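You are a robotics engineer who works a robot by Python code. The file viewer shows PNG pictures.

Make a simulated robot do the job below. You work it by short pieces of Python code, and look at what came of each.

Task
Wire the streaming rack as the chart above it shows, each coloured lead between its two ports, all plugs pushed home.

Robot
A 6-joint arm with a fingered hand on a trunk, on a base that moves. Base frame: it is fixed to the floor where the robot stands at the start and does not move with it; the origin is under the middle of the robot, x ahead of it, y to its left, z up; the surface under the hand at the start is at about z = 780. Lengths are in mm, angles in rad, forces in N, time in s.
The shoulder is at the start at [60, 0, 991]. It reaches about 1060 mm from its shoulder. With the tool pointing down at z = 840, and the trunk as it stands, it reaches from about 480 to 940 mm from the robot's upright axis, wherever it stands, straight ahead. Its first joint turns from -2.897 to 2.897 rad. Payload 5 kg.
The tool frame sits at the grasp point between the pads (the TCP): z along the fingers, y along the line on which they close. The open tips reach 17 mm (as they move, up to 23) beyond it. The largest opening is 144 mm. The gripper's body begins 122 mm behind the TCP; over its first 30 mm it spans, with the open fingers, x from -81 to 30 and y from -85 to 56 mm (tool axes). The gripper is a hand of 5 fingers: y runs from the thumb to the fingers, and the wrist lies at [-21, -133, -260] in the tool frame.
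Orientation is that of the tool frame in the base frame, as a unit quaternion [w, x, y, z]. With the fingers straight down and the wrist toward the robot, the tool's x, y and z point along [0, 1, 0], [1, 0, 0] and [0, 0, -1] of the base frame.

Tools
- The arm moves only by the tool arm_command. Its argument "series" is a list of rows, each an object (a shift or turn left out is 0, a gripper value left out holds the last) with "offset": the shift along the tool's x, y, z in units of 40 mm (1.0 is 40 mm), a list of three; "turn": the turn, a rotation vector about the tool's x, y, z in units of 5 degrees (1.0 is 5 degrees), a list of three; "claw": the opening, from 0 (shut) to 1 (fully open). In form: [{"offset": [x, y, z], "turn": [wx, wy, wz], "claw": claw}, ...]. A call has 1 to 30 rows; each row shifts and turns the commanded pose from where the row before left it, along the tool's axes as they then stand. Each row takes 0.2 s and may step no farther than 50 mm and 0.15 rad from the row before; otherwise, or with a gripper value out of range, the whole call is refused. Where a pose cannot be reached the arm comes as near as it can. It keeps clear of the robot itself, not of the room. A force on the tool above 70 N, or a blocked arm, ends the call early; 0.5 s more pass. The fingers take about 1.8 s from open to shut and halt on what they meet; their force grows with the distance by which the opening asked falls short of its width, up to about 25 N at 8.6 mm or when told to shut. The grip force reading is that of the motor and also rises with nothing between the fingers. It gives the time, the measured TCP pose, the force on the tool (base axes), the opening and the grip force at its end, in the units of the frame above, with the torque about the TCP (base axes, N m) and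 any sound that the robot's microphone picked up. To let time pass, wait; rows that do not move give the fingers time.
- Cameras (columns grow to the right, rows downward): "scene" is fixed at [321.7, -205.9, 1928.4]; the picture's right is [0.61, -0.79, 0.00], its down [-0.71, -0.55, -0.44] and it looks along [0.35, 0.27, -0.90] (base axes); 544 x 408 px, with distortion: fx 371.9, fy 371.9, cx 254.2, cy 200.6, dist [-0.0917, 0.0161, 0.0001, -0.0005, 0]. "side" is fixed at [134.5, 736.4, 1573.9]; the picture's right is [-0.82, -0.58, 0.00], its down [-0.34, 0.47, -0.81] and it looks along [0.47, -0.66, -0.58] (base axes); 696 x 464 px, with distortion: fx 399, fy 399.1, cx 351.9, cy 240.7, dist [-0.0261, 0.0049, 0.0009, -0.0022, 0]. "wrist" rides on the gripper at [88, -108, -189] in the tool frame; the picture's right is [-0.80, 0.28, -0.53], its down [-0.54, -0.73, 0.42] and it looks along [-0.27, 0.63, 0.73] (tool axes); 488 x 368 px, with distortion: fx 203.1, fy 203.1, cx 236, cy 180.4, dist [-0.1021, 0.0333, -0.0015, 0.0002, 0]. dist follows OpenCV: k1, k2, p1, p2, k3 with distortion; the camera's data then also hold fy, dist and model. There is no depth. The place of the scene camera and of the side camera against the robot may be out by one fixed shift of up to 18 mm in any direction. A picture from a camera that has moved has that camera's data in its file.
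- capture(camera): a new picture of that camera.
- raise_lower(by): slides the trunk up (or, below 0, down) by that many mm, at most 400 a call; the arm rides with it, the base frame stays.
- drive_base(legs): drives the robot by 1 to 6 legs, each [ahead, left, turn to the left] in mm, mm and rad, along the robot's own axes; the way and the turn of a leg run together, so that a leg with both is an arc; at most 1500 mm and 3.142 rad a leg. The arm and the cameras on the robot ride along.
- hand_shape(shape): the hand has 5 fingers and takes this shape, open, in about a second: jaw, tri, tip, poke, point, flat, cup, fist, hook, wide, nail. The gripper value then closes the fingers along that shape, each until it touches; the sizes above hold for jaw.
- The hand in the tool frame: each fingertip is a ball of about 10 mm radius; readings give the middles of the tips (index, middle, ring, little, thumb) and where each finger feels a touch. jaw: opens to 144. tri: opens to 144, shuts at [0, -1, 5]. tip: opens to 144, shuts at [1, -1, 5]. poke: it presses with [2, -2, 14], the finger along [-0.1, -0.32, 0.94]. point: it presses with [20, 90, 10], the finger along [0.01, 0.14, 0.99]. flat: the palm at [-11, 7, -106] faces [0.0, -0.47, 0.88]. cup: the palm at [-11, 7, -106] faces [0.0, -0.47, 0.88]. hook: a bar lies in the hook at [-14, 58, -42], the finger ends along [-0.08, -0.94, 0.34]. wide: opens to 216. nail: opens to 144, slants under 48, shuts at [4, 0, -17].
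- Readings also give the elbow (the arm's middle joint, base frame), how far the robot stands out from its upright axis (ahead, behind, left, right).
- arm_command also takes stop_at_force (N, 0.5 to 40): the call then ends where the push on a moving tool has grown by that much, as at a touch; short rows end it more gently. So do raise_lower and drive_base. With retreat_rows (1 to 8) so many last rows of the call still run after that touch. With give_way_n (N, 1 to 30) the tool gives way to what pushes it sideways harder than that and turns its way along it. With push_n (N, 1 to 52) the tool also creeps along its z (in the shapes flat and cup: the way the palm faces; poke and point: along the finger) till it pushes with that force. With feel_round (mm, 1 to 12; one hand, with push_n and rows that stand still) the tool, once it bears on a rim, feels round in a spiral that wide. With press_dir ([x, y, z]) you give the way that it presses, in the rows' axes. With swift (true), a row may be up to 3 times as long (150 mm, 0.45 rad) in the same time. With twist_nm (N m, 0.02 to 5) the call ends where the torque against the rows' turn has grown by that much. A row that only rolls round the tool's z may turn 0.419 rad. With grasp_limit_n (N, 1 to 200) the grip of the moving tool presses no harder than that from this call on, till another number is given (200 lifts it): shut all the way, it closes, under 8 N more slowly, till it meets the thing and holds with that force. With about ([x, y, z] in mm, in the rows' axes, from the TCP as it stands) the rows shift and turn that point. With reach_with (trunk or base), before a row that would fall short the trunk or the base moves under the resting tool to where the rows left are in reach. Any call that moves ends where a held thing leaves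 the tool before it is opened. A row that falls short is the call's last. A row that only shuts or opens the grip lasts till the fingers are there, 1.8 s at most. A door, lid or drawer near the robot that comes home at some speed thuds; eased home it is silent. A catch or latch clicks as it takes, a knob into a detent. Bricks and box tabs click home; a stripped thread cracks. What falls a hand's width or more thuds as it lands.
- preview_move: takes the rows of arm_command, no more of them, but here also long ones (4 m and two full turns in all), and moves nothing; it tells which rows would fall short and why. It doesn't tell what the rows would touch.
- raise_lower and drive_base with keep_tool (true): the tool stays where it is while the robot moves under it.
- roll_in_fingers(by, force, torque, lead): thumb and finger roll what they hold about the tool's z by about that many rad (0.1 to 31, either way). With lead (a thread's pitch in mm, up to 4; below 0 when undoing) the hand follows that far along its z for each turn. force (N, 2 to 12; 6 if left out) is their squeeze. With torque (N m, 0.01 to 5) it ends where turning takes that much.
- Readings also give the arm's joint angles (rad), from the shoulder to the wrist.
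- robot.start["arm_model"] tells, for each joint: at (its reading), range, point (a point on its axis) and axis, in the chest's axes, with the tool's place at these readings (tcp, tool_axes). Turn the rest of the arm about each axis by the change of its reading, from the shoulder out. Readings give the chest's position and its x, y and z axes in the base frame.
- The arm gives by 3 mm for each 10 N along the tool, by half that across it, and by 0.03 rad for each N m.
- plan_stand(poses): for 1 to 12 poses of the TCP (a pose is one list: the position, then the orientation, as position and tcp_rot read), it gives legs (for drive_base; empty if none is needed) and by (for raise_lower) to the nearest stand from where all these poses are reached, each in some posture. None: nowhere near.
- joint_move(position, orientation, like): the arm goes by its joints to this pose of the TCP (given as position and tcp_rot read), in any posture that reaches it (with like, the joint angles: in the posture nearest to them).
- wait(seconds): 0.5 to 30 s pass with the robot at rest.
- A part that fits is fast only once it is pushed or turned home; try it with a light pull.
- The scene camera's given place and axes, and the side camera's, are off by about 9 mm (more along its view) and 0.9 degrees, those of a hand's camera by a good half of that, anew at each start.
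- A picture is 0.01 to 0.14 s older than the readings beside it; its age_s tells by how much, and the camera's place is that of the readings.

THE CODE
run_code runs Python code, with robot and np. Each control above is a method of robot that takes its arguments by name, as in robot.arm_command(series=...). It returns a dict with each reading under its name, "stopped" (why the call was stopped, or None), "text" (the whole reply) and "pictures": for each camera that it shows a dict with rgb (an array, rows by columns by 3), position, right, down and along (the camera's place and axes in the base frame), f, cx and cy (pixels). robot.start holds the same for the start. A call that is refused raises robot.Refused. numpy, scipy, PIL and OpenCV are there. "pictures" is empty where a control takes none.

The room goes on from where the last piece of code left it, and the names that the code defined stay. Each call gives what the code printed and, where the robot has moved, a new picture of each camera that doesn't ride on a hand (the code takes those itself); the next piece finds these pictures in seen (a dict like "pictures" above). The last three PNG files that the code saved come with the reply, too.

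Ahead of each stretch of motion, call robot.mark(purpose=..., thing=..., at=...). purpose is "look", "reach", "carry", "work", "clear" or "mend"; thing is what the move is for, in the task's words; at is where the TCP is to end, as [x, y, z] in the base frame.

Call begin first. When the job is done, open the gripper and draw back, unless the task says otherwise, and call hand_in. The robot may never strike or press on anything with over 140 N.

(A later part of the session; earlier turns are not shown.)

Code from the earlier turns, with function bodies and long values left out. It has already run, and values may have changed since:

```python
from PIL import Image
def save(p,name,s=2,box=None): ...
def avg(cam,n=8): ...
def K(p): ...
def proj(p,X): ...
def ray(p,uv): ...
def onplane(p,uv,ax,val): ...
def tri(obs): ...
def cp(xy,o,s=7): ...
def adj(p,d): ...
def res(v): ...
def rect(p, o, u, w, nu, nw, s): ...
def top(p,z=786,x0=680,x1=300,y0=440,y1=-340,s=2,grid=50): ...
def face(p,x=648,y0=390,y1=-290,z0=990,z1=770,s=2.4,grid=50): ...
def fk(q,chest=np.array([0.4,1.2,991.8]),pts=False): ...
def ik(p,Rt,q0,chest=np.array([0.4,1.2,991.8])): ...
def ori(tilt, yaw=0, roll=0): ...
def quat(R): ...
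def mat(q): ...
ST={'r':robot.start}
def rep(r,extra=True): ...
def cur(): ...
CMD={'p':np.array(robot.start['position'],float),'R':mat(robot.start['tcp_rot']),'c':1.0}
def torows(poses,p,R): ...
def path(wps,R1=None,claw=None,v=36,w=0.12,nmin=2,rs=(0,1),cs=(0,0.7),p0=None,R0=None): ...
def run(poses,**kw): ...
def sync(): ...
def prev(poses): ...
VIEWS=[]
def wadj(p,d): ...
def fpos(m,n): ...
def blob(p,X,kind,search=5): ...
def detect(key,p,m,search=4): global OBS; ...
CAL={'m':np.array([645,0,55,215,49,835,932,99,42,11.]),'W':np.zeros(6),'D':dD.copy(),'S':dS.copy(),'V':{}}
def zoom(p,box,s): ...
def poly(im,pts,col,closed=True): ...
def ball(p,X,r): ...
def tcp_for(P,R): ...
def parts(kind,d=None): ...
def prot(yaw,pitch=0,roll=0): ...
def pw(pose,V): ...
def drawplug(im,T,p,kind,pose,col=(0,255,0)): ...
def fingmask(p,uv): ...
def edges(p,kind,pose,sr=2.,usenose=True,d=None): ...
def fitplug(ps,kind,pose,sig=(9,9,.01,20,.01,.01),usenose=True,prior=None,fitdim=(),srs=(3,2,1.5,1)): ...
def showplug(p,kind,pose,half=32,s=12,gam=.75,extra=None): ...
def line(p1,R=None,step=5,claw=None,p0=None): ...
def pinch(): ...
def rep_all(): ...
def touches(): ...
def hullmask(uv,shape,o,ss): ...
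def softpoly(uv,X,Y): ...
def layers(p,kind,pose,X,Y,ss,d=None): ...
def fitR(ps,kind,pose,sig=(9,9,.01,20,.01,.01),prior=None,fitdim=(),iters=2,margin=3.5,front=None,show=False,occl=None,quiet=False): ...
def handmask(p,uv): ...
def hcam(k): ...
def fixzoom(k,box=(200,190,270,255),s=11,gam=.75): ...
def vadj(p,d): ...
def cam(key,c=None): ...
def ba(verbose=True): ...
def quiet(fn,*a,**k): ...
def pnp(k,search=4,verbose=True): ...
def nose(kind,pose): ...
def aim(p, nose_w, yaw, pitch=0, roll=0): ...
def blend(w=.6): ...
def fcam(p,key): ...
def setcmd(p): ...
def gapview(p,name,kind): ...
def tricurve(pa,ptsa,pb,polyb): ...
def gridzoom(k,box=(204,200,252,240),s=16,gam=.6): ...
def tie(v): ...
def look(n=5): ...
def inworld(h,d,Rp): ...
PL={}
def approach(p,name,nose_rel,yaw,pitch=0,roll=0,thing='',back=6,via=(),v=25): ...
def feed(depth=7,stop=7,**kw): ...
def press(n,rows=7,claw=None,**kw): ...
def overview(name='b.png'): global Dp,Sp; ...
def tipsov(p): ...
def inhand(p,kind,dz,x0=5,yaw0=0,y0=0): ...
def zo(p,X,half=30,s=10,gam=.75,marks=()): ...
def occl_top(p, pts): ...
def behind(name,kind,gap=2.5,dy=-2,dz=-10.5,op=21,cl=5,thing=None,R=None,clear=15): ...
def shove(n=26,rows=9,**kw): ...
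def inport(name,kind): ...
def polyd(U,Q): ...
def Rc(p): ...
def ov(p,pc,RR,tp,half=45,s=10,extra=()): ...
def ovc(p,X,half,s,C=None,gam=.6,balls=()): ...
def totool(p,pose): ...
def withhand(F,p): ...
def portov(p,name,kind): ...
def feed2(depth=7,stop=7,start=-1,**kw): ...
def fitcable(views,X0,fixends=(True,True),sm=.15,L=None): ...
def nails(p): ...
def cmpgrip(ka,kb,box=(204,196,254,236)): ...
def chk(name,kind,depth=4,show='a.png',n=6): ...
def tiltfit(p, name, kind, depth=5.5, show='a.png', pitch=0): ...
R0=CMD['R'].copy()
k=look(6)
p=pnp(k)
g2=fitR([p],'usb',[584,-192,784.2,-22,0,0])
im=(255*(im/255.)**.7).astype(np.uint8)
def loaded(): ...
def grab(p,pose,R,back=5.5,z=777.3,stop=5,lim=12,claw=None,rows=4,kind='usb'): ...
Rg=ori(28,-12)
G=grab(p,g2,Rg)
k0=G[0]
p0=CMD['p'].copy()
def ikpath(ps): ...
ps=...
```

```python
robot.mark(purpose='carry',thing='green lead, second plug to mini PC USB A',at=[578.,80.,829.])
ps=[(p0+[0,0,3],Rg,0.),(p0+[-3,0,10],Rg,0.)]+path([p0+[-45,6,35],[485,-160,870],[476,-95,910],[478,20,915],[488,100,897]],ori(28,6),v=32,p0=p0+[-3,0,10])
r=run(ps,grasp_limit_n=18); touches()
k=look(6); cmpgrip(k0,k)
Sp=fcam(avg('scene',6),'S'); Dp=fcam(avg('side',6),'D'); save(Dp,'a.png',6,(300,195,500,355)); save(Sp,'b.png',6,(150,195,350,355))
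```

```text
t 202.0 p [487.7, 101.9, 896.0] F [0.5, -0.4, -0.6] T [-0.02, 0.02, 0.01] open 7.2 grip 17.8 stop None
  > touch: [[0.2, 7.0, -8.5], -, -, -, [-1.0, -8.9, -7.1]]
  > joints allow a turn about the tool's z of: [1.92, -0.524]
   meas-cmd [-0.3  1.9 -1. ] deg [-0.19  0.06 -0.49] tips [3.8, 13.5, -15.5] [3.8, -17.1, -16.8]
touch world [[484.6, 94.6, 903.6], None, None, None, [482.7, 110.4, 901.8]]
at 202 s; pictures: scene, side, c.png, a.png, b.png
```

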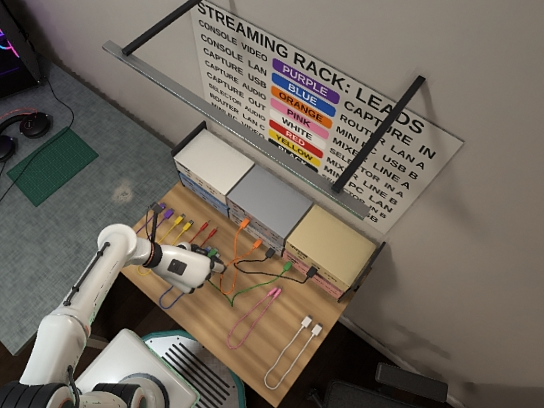

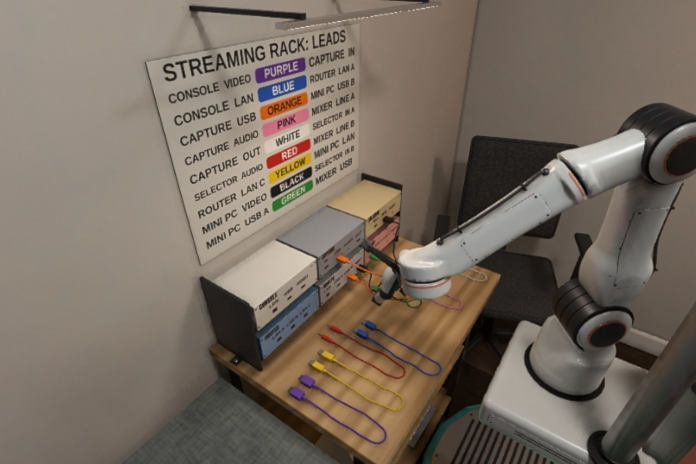

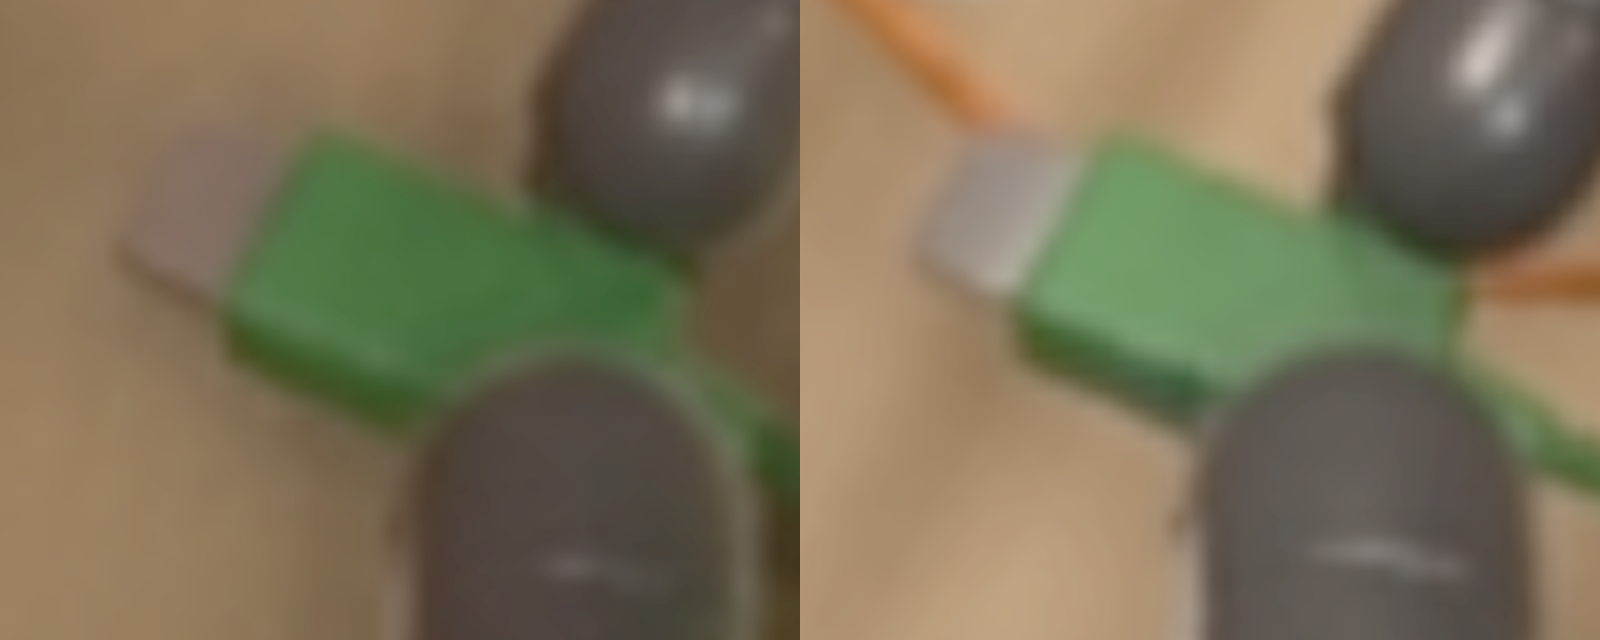

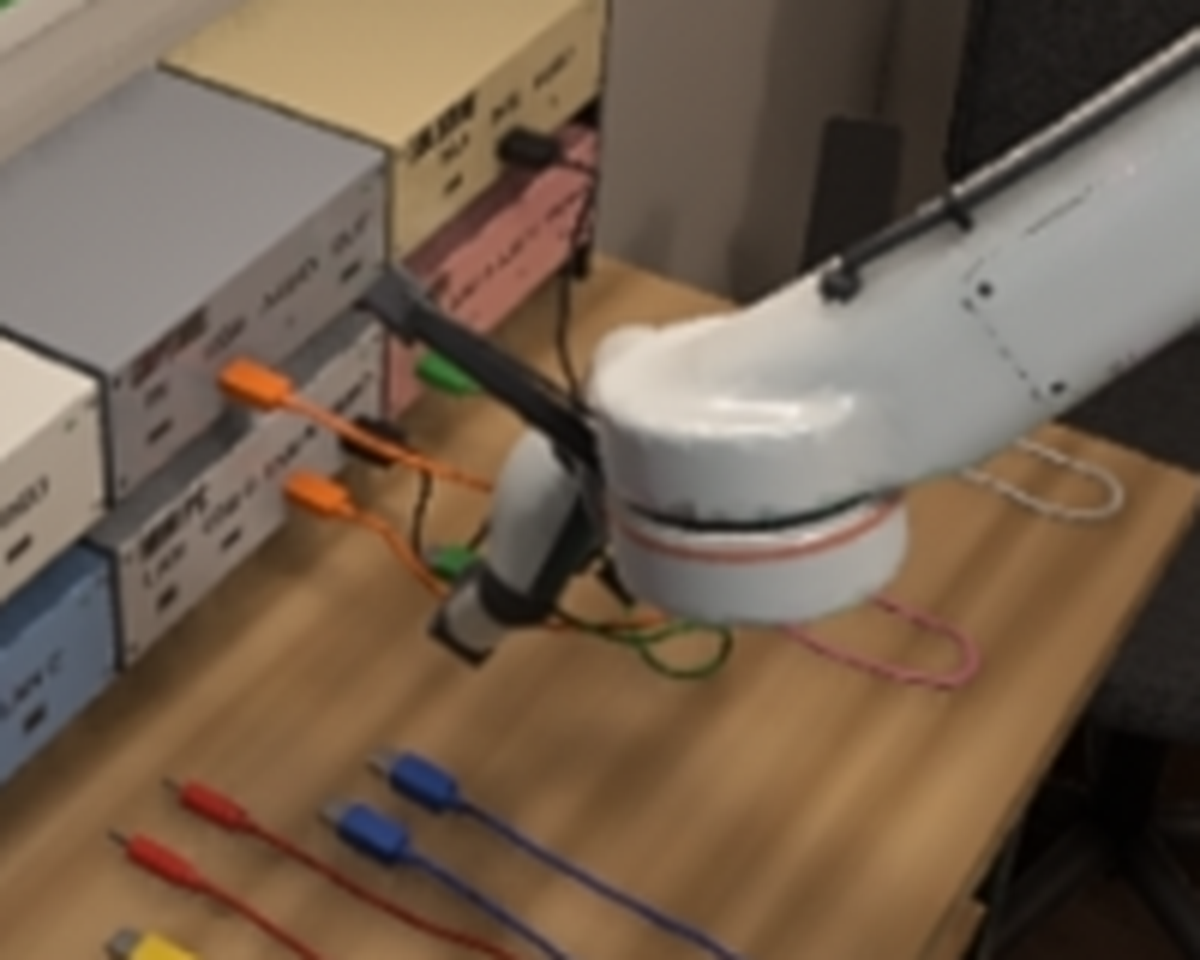

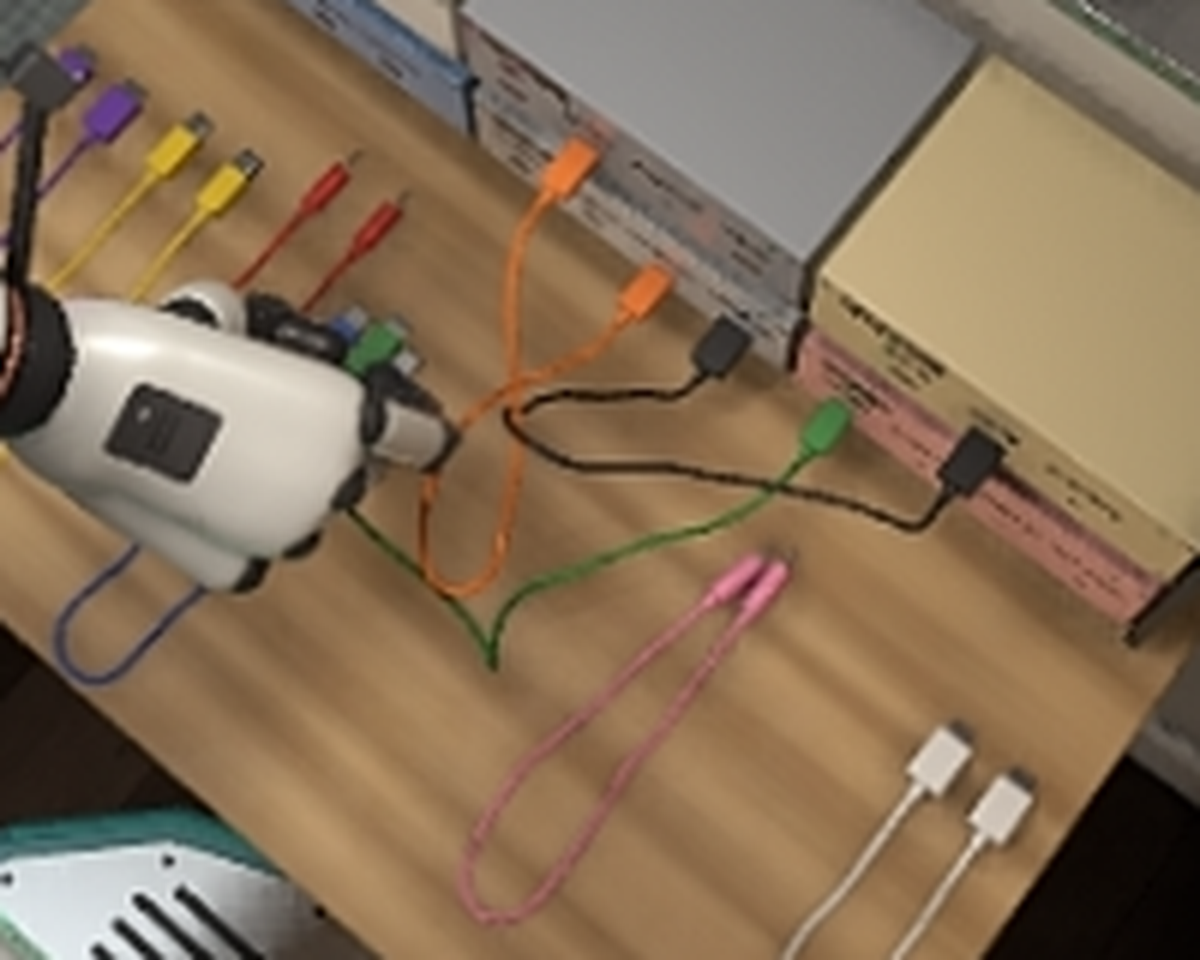

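```python
r=run(path([[505,122,865],[535,120,838],[566,92,830],[578,80,829]],ori(28,6),v=26)); touches()
k=look(8); p=pnp(k)
b,b2=inhand(p,'usb',5.7,x0=6.5); save(VIEWS[k],'b.png',2); cmpgrip(k0,k)
```

```text
t 203.8 p [578.8, 80.1, 826.6] F [0.0, 1.0, 1.5] T [-0.05, 0.01, -0.01] open 6.0 grip 18.2 stop None
  > touch: [[-1.9, 6.9, -6.6], -, -, -, [-3.1, -8.8, -6.5]]
  > joints allow a turn about the tool's z of: [2.094, -1.047]
   meas-cmd [ 0.8  0.1 -2.4] deg [-0.21  0.31 -0.02] tips [4.9, 13.5, -14.9] [2.3, -16.9, -17.0]
touch world [[574.8, 72.8, 831.6], None, None, None, [572.1, 88.3, 830.9]]
pnp 80 16 d [ 0.86  0.06 -0.7 ] sd [0.09 0.06 0.07] rms 0.16 true tcp [578.93  79.7  826.93] cmd [578.  80. 829.]
usb pose [585.68  82.62 832.63  10.62  -0.     0.  ] sd [0.04 0.05 0.01 0.26 0.01 0.01] rms 0.73 {}
 fixed z: [6.75 2.91 5.7 ] nose [28.37  6.97  5.7 ]
usb pose [585.63  82.61 832.62   7.92  -5.63   1.4 ] sd [0.04 0.06 0.05 0.38 0.63 0.5 ] rms 0.70 {}
 free tilt: [6.7  2.91 5.69] nose [28.38  5.93  3.53]
at 204 s; pictures: scene, side, a.png, b.png, c.png
```

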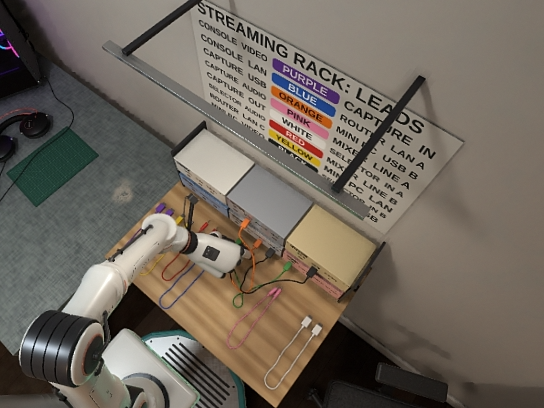

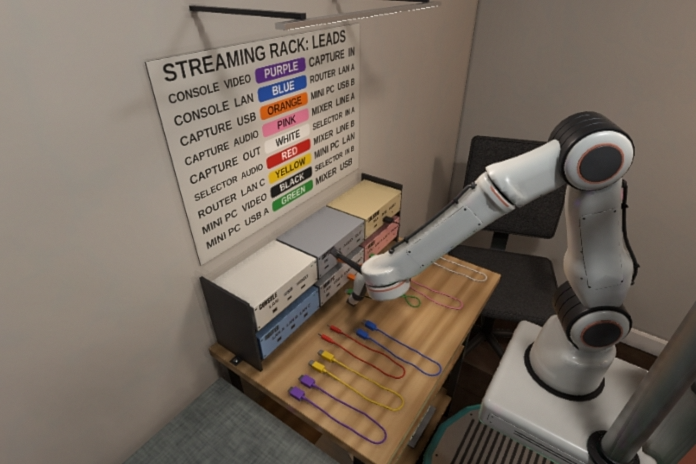

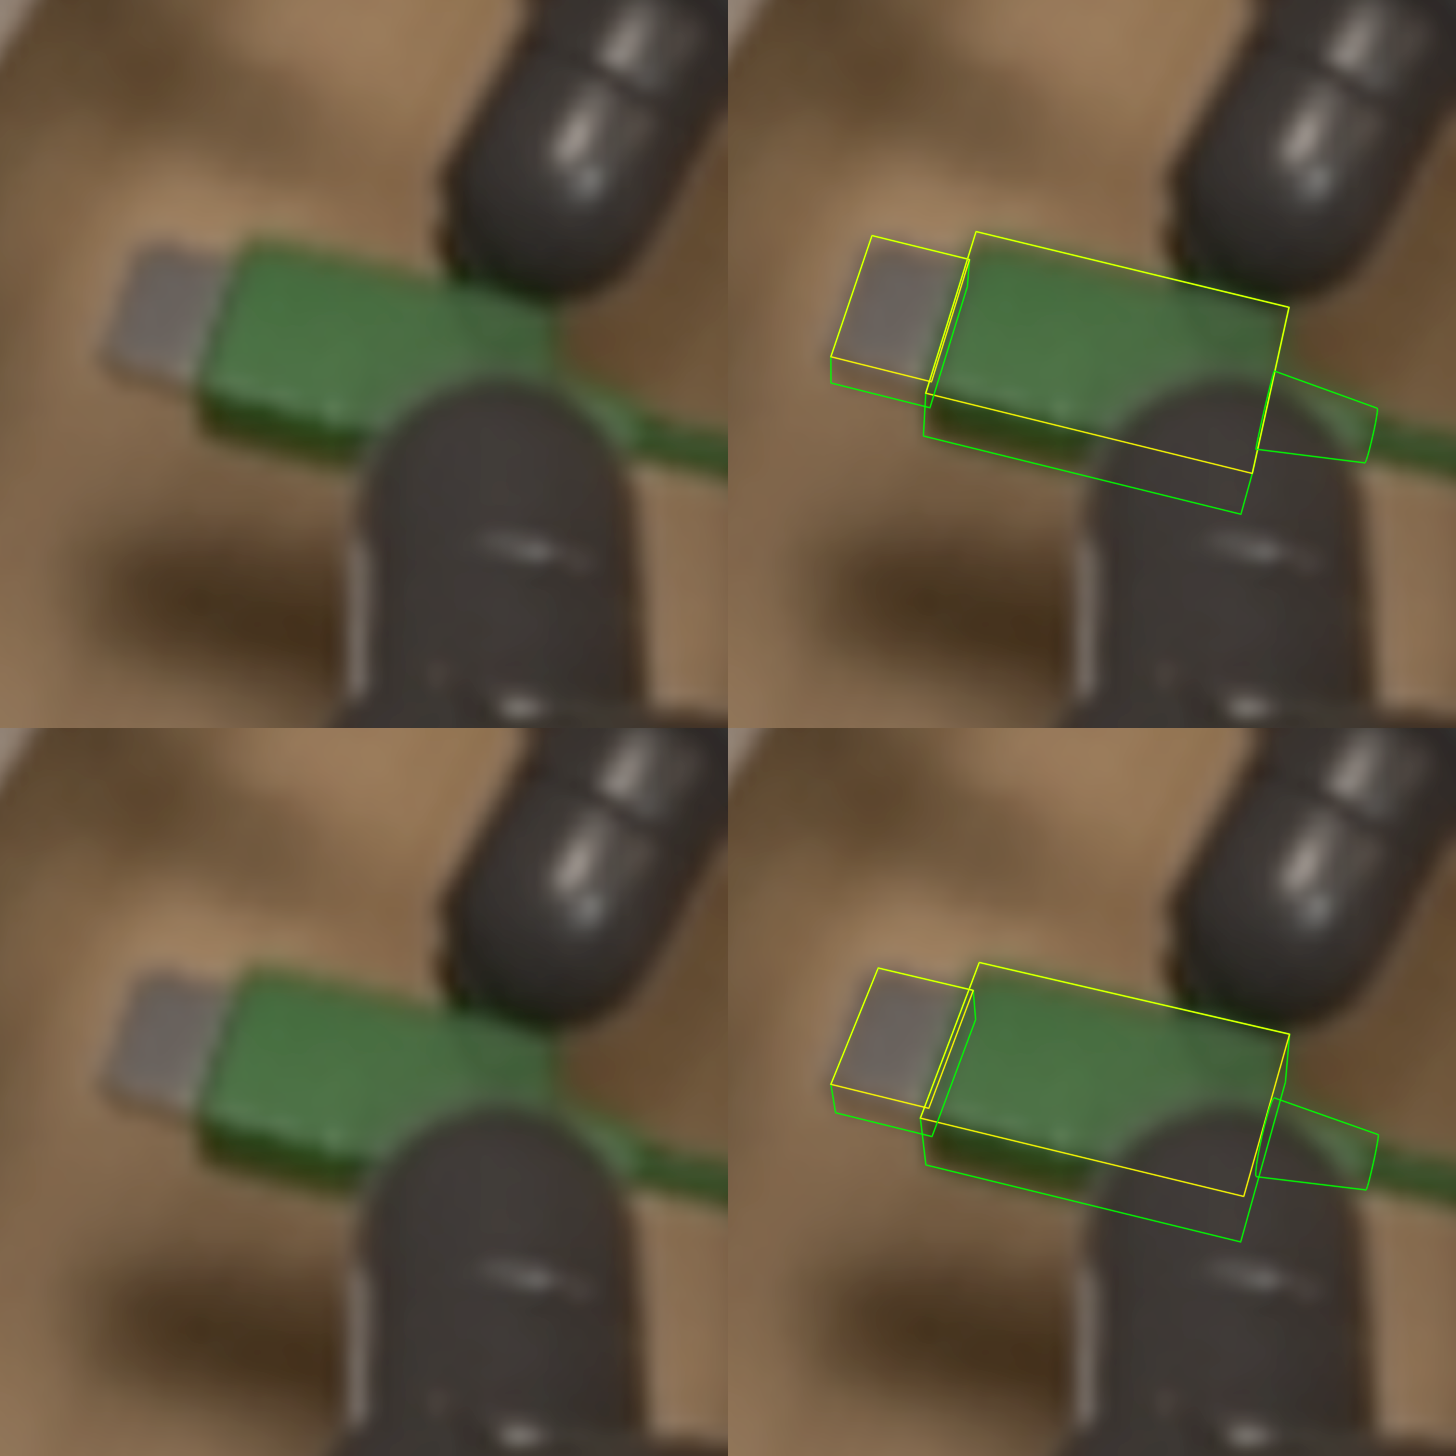

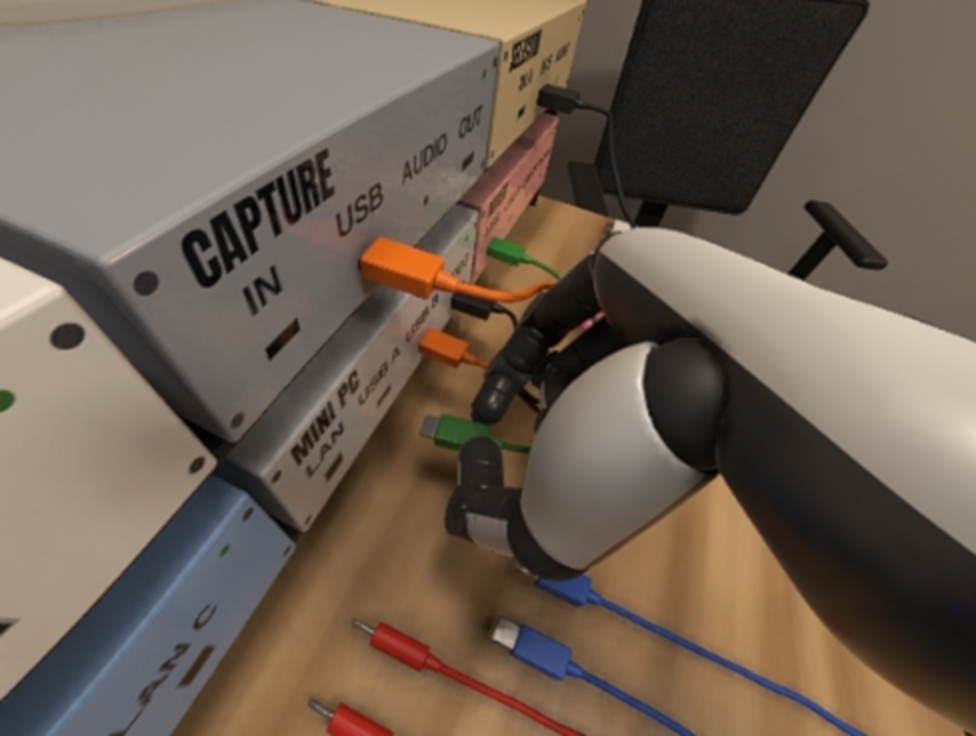

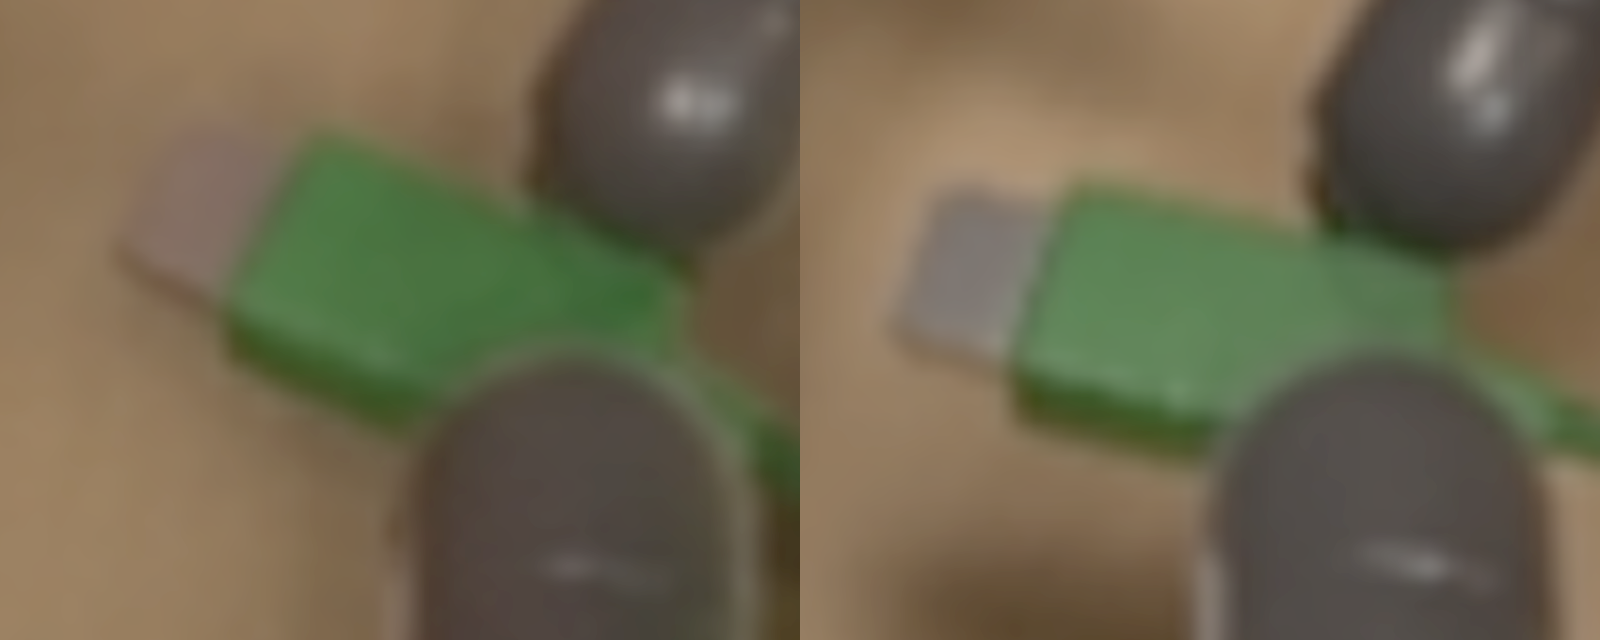

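```python
approach(p,'mUA',[28.4,6.8,5.4],10.2,thing='green lead, second plug into mini PC USB A',back=4,v=12)
CMD['p']=CMD['p']+.5*(cur()[0]-CMD['p'])
r=feed2(7,6)
k,p,v=chk('mUA','usb')
```

```text
t 204.9 p [601.9, 80.5, 829.9] F [-0.6, 0.1, -0.4] T [0.01, -0.04, 0.01] open 6.0 grip 18.1 stop None
  > touch: [[-0.6, 6.7, -6.5], -, -, -, [-3.2, -8.7, -6.7]]
  > joints allow a turn about the tool's z of: [1.571, -1.571]
   meas-cmd [0.14 1.2  0.22] deg [-0.02 -0.15 -0.21] tips [4.9, 13.5, -14.9] [2.3, -16.9, -17.0]
off [-3.86  1.2   0.22]
t 206.4 p [607.5, 79.5, 831.0] F [-0.1, 0.5, 0.4] T [-0.01, -0.04, -0.01] open 5.9 grip 17.5 stop stopped in row 5: the force on the tool changed by as much as was asked; the commanded pose now lies on the row's line, as far along as the tool got
  > touch: [[-0.8, 6.6, -6.8], -, -, -, [-3.8, -9.1, -7.3]]
  > joints allow a turn about the tool's z of: [1.571, -1.571]
  > stopped in row 5: the force on the tool changed by as much as was asked; the commanded pose now lies on the row's line, as far along as the tool got
   meas-cmd [-5.26  0.2   1.32] deg [-0.04 -0.15 -0.1 ] tips [4.9, 13.5, -14.9] [2.3, -16.9, -17.0]
touch world [[603.1, 73.3, 836.7], None, None, None, [601.5, 89.1, 835.6]]
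depth [1.74 0.2  1.32]
pnp 81 6 d [-0.29 -0.33 -0.51] sd [0.16 0.13 0.28] rms 0.25 true tcp [608.28  78.3  829.13] cmd [612.76  79.3  829.68]
usb pose [615.07  80.34 835.08   2.62  -0.    -0.  ] sd [0.04 0.05 0.01 0.3  0.01 0.01] rms 1.14 {}
nose-port [2.12 0.52 0.  ] of 8.5  centre-tcp [6.79 2.05 5.96]
at 206 s; pictures: scene, side, a.png
```

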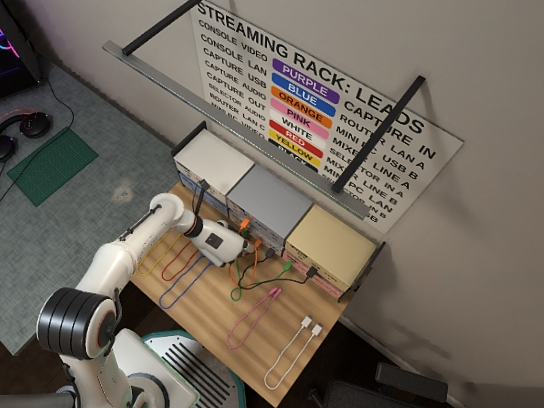

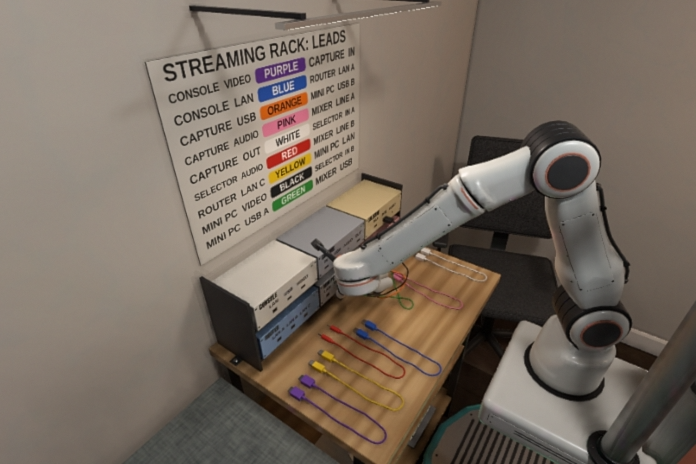

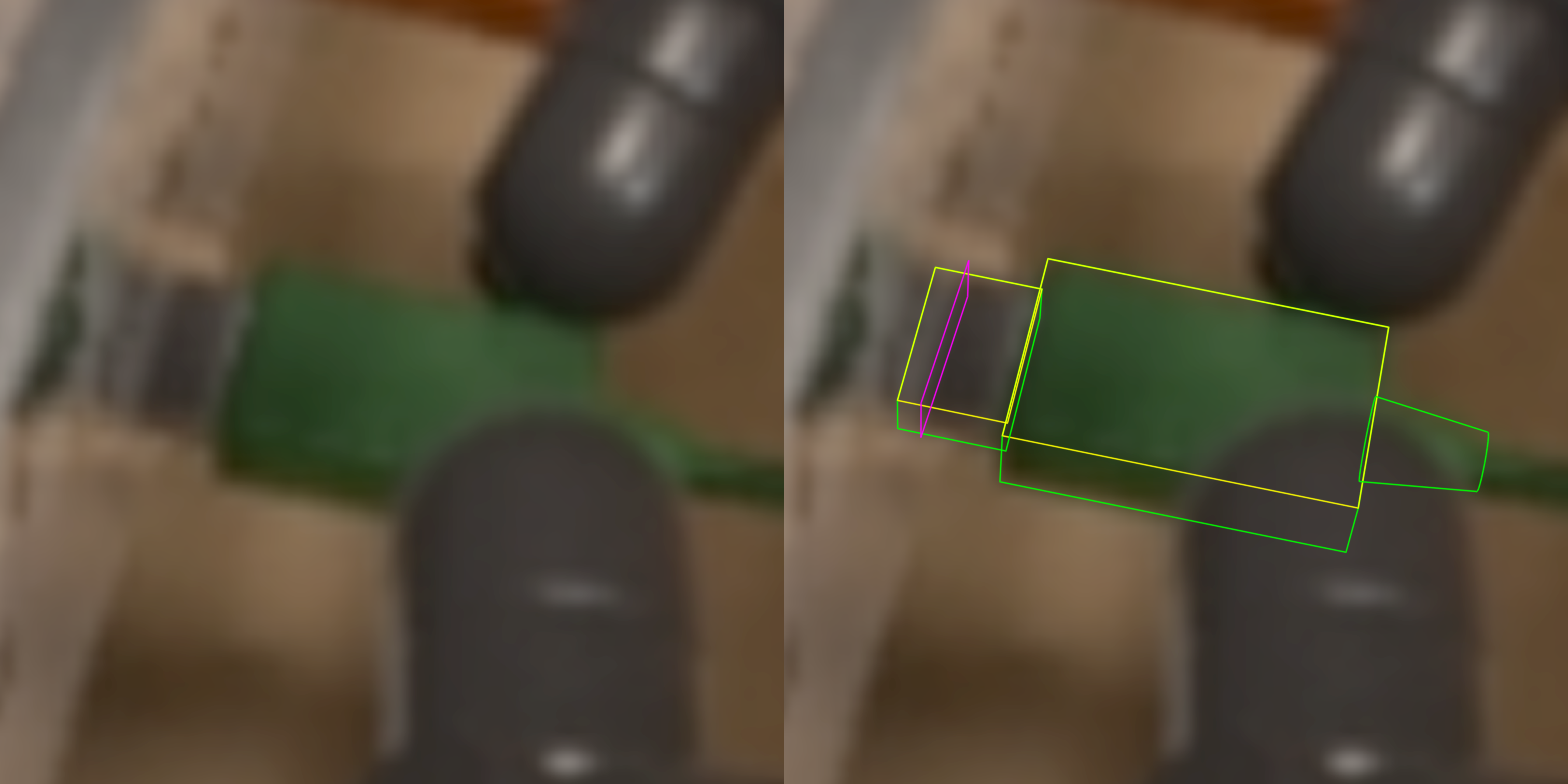

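```python
r=press(15,7,0.,grasp_limit_n=20)
k,p,v=chk('mUA','usb',5.5); save(VIEWS[k],'b.png',2)
```

```text
t 208.3 p [617.6, 79.8, 831.3] F [-4.1, -1.9, 0.1] T [0.01, -0.01, -0.02] open 5.7 grip 20.4 stop None
  > mean force: [-6.93, -1.01, 0.38]
  > touch: [[-1.9, 7.6, -6.3], -, -, -, [-5.5, -8.9, -7.0]]
  > joints allow a turn about the tool's z of: [1.571, -1.571]
   meas-cmd [10.1  0.3  0.3] deg [ 0.03 -0.   -0.11] tips [3.5, 13.7, -14.3] [0.7, -17.0, -16.9]
touch world [[612.4, 72.6, 836.0], None, None, None, [610.2, 89.3, 834.9]]
depth [11.84  0.5   1.62]
pnp 82 3 d [ 0.61 -1.32 -2.84] sd [0.15 0.2  0.29] rms 0.12 true tcp [618.23  77.77 828.71] cmd [607.5  79.5 831. ]
usb pose [617.9   81.1  835.08   1.59  -0.     0.  ] sd [0.04 0.05 0.01 0.23 0.01 0.01] rms 1.51 {}
nose-port [4.96 0.89 0.  ] of 8.5  centre-tcp [-0.33  3.33  6.38]
at 208 s; pictures: scene, side, a.png, b.png
```

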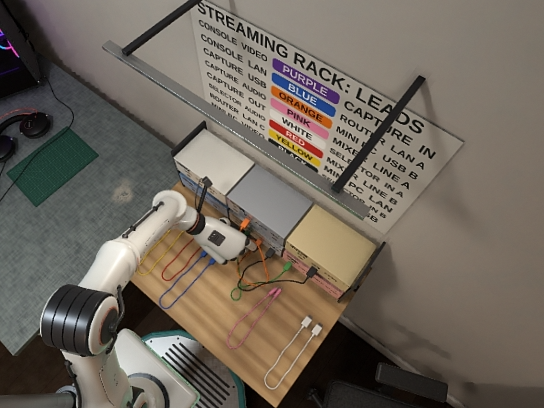

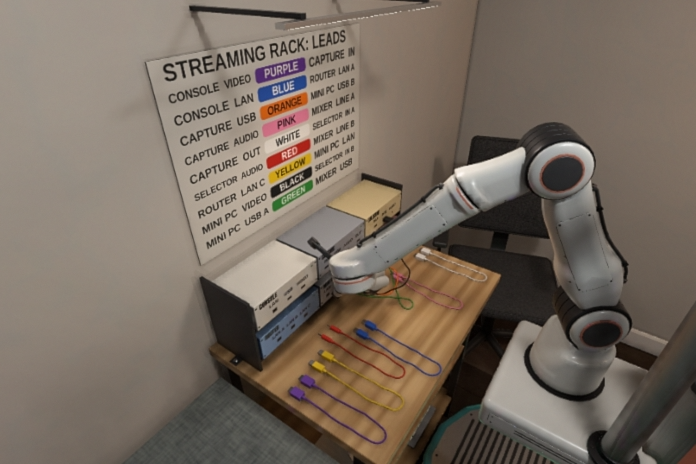

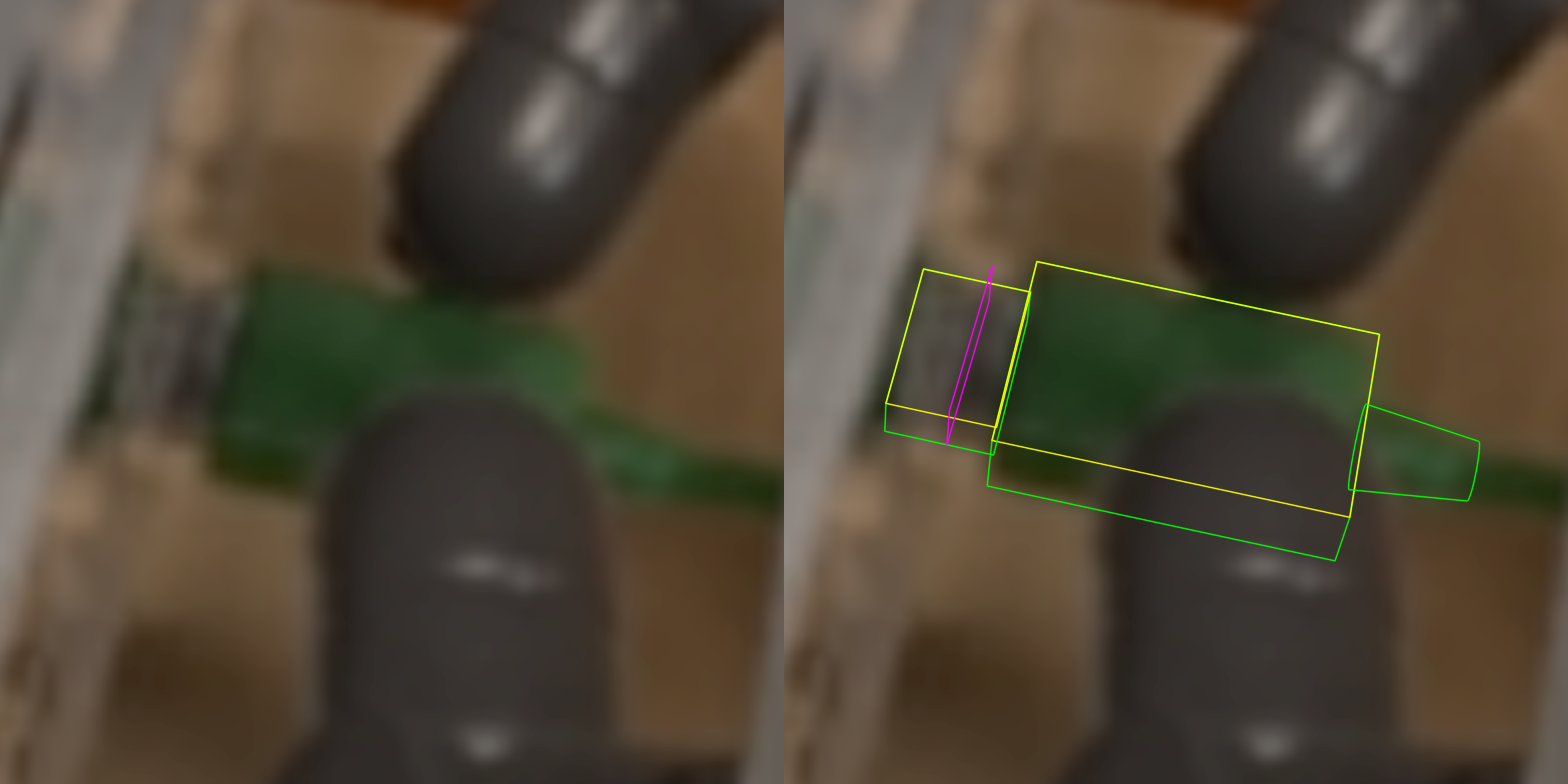

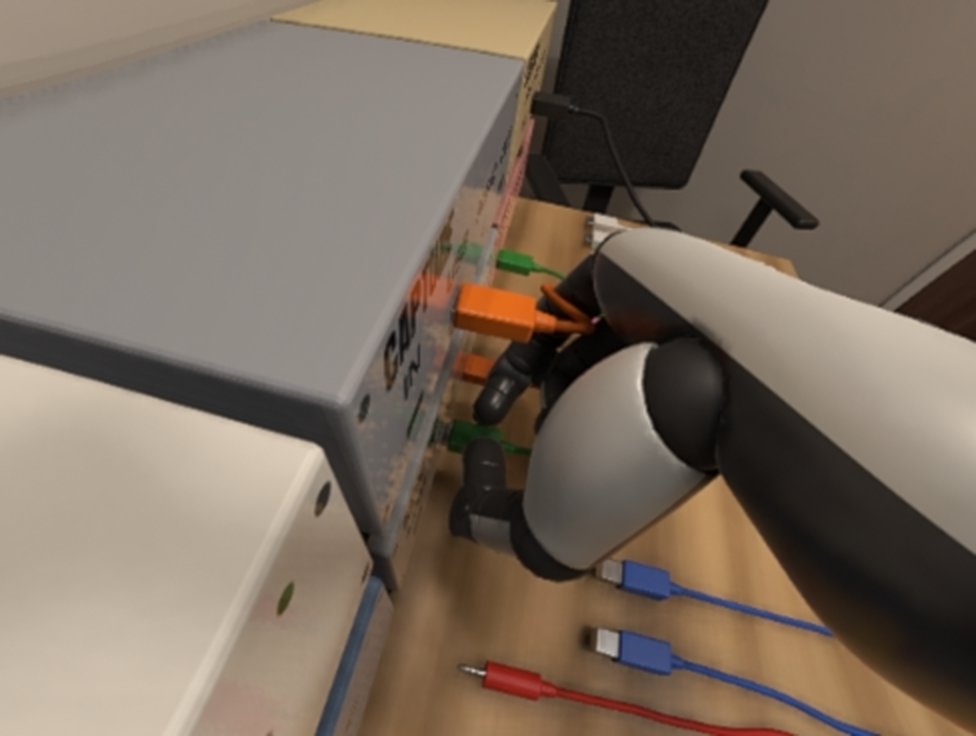

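```python
port=fpos(CAL['m'],'mUA'); setcmd(p); CMD['p']=CMD['p']+[1.5,.7,.6]; p0=CMD['p'].copy(); Rr=ori(27,0)
robot.mark(purpose='work',thing='green lead, pushing its plug home in mini PC USB A',at=[602.,float(port[1]-1),823.])
P=np.array([593,port[1]-1.3,823.])
r=run([(p0-[1,0,0],CMD['R'],18/140)]*2+path([P],Rr,v=12,p0=p0-[1,0,0]))
k,p,v=chk('mUA','usb',5)
```

```text
t 209.9 p [591.0, 81.5, 823.7] F [-0.5, 0.4, 0.2] T [-0.02, -0.01, -0.01] open 19.7 grip 0.1 stop None
  > joints allow a turn about the tool's z of: [1.745, -1.396]
   meas-cmd [-2.    1.97  0.7 ] deg [-0.11 -0.07 -0.03] tips [4.3, 20.3, -14.5] [2.3, -19.5, -17.3]
pnp 83 13 d [-0.24 -1.04  1.26] sd [0.11 0.09 0.13] rms 0.29 true tcp [591.97  80.14 823.58] cmd [593.    79.53 823.  ]
usb pose [618.15  80.72 835.08   1.12   0.     0.  ] sd [0.04 0.03 0.01 0.15 0.01 0.01] rms 1.38 {}
nose-port [5.21 0.32 0.  ] of 8.5  centre-tcp [26.18  0.57 11.5 ]
at 210 s; pictures: scene, side, a.png
```

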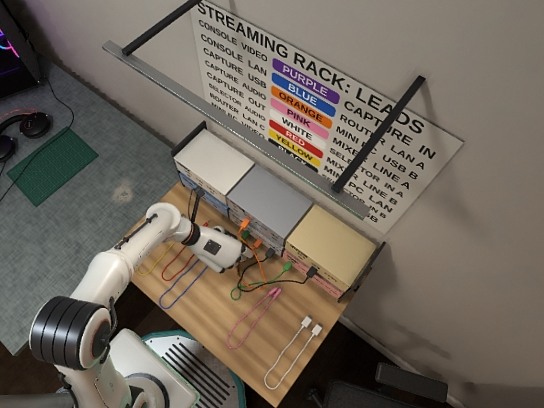

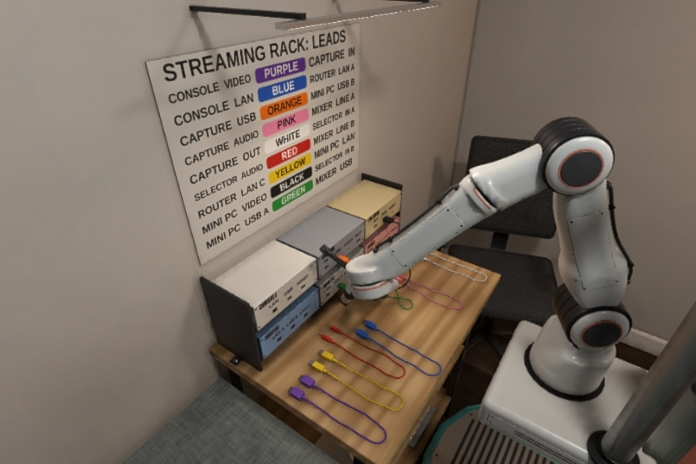

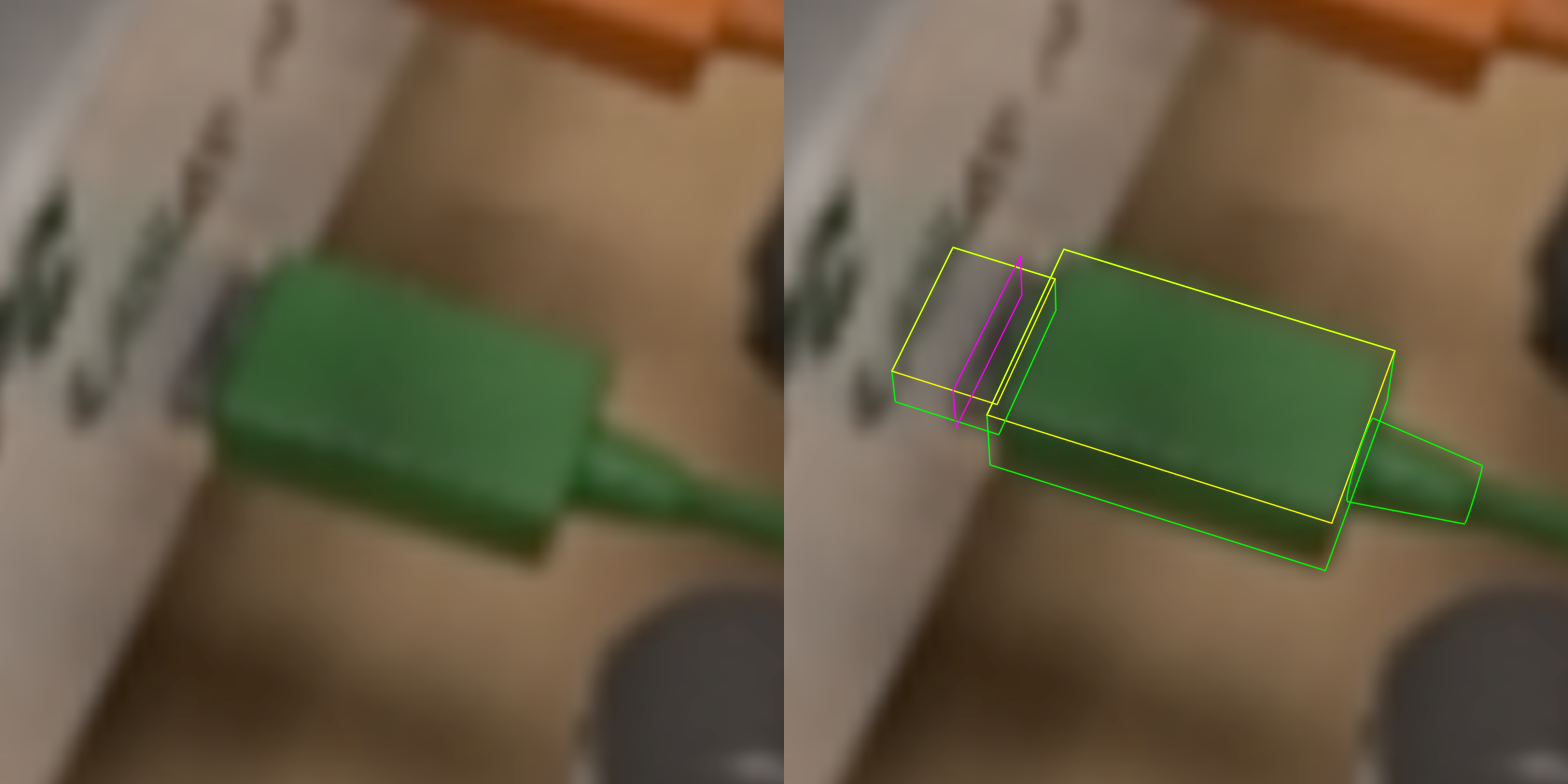

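```python
setcmd(p); P=np.array([595.5,port[1]-1.5,823.])
r=run([(P,Rr,12/140),(P,Rr,4.5/140)]); 
r=shove(21,8)
k,p,v=chk('mUA','usb',8)
```

```text
t 211.2 p [596.3, 79.1, 823.7] F [-0.6, -1.5, 0.3] T [0.01, -0.02, 0.0] open 4.1 grip 0.1 stop None
  > joints allow a turn about the tool's z of: [1.745, -1.396]
   meas-cmd [ 0.8  -0.23  0.7 ] deg [ 0.25  0.29 -0.06] tips [5.0, 12.1, -15.4] [3.0, -13.1, -19.3]
t 213.3 p [601.5, 78.7, 823.1] F [-21.4, 3.7, 0.7] T [0.0, -0.25, 0.08] open 5.7 grip 0.0 stop None
  > mean force: [-16.6, 0.4, -0.07]
  > touch: [[9.9, 5.9, -6.3], -, -, -, [10.4, -7.4, -7.0]]
  > joints allow a turn about the tool's z of: [1.745, -1.396]
  > heard: snap
   meas-cmd [ 6.   -0.63  0.1 ] deg [ 0.05  0.29 -0.22] tips [5.0, 12.1, -15.4] [2.0, -14.6, -18.1]
touch world [[607.5, 72.8, 833.2], None, None, None, [607.7, 86.1, 834.0]]
pnp 84 11 d [ 0.58 -0.49 -1.34] sd [0.09 0.08 0.1 ] rms 0.22 true tcp [601.63  78.52 822.22] cmd [595.5   79.33 823.  ]
usb pose [620.88  80.52 835.08   0.72   0.    -0.  ] sd [0.04 0.03 0.01 0.16 0.01 0.01] rms 1.28 {}
nose-port [ 7.95 -0.04  0.  ] of 8.5  centre-tcp [19.25  1.99 12.86]
at 213 s; pictures: scene, side, a.png
```

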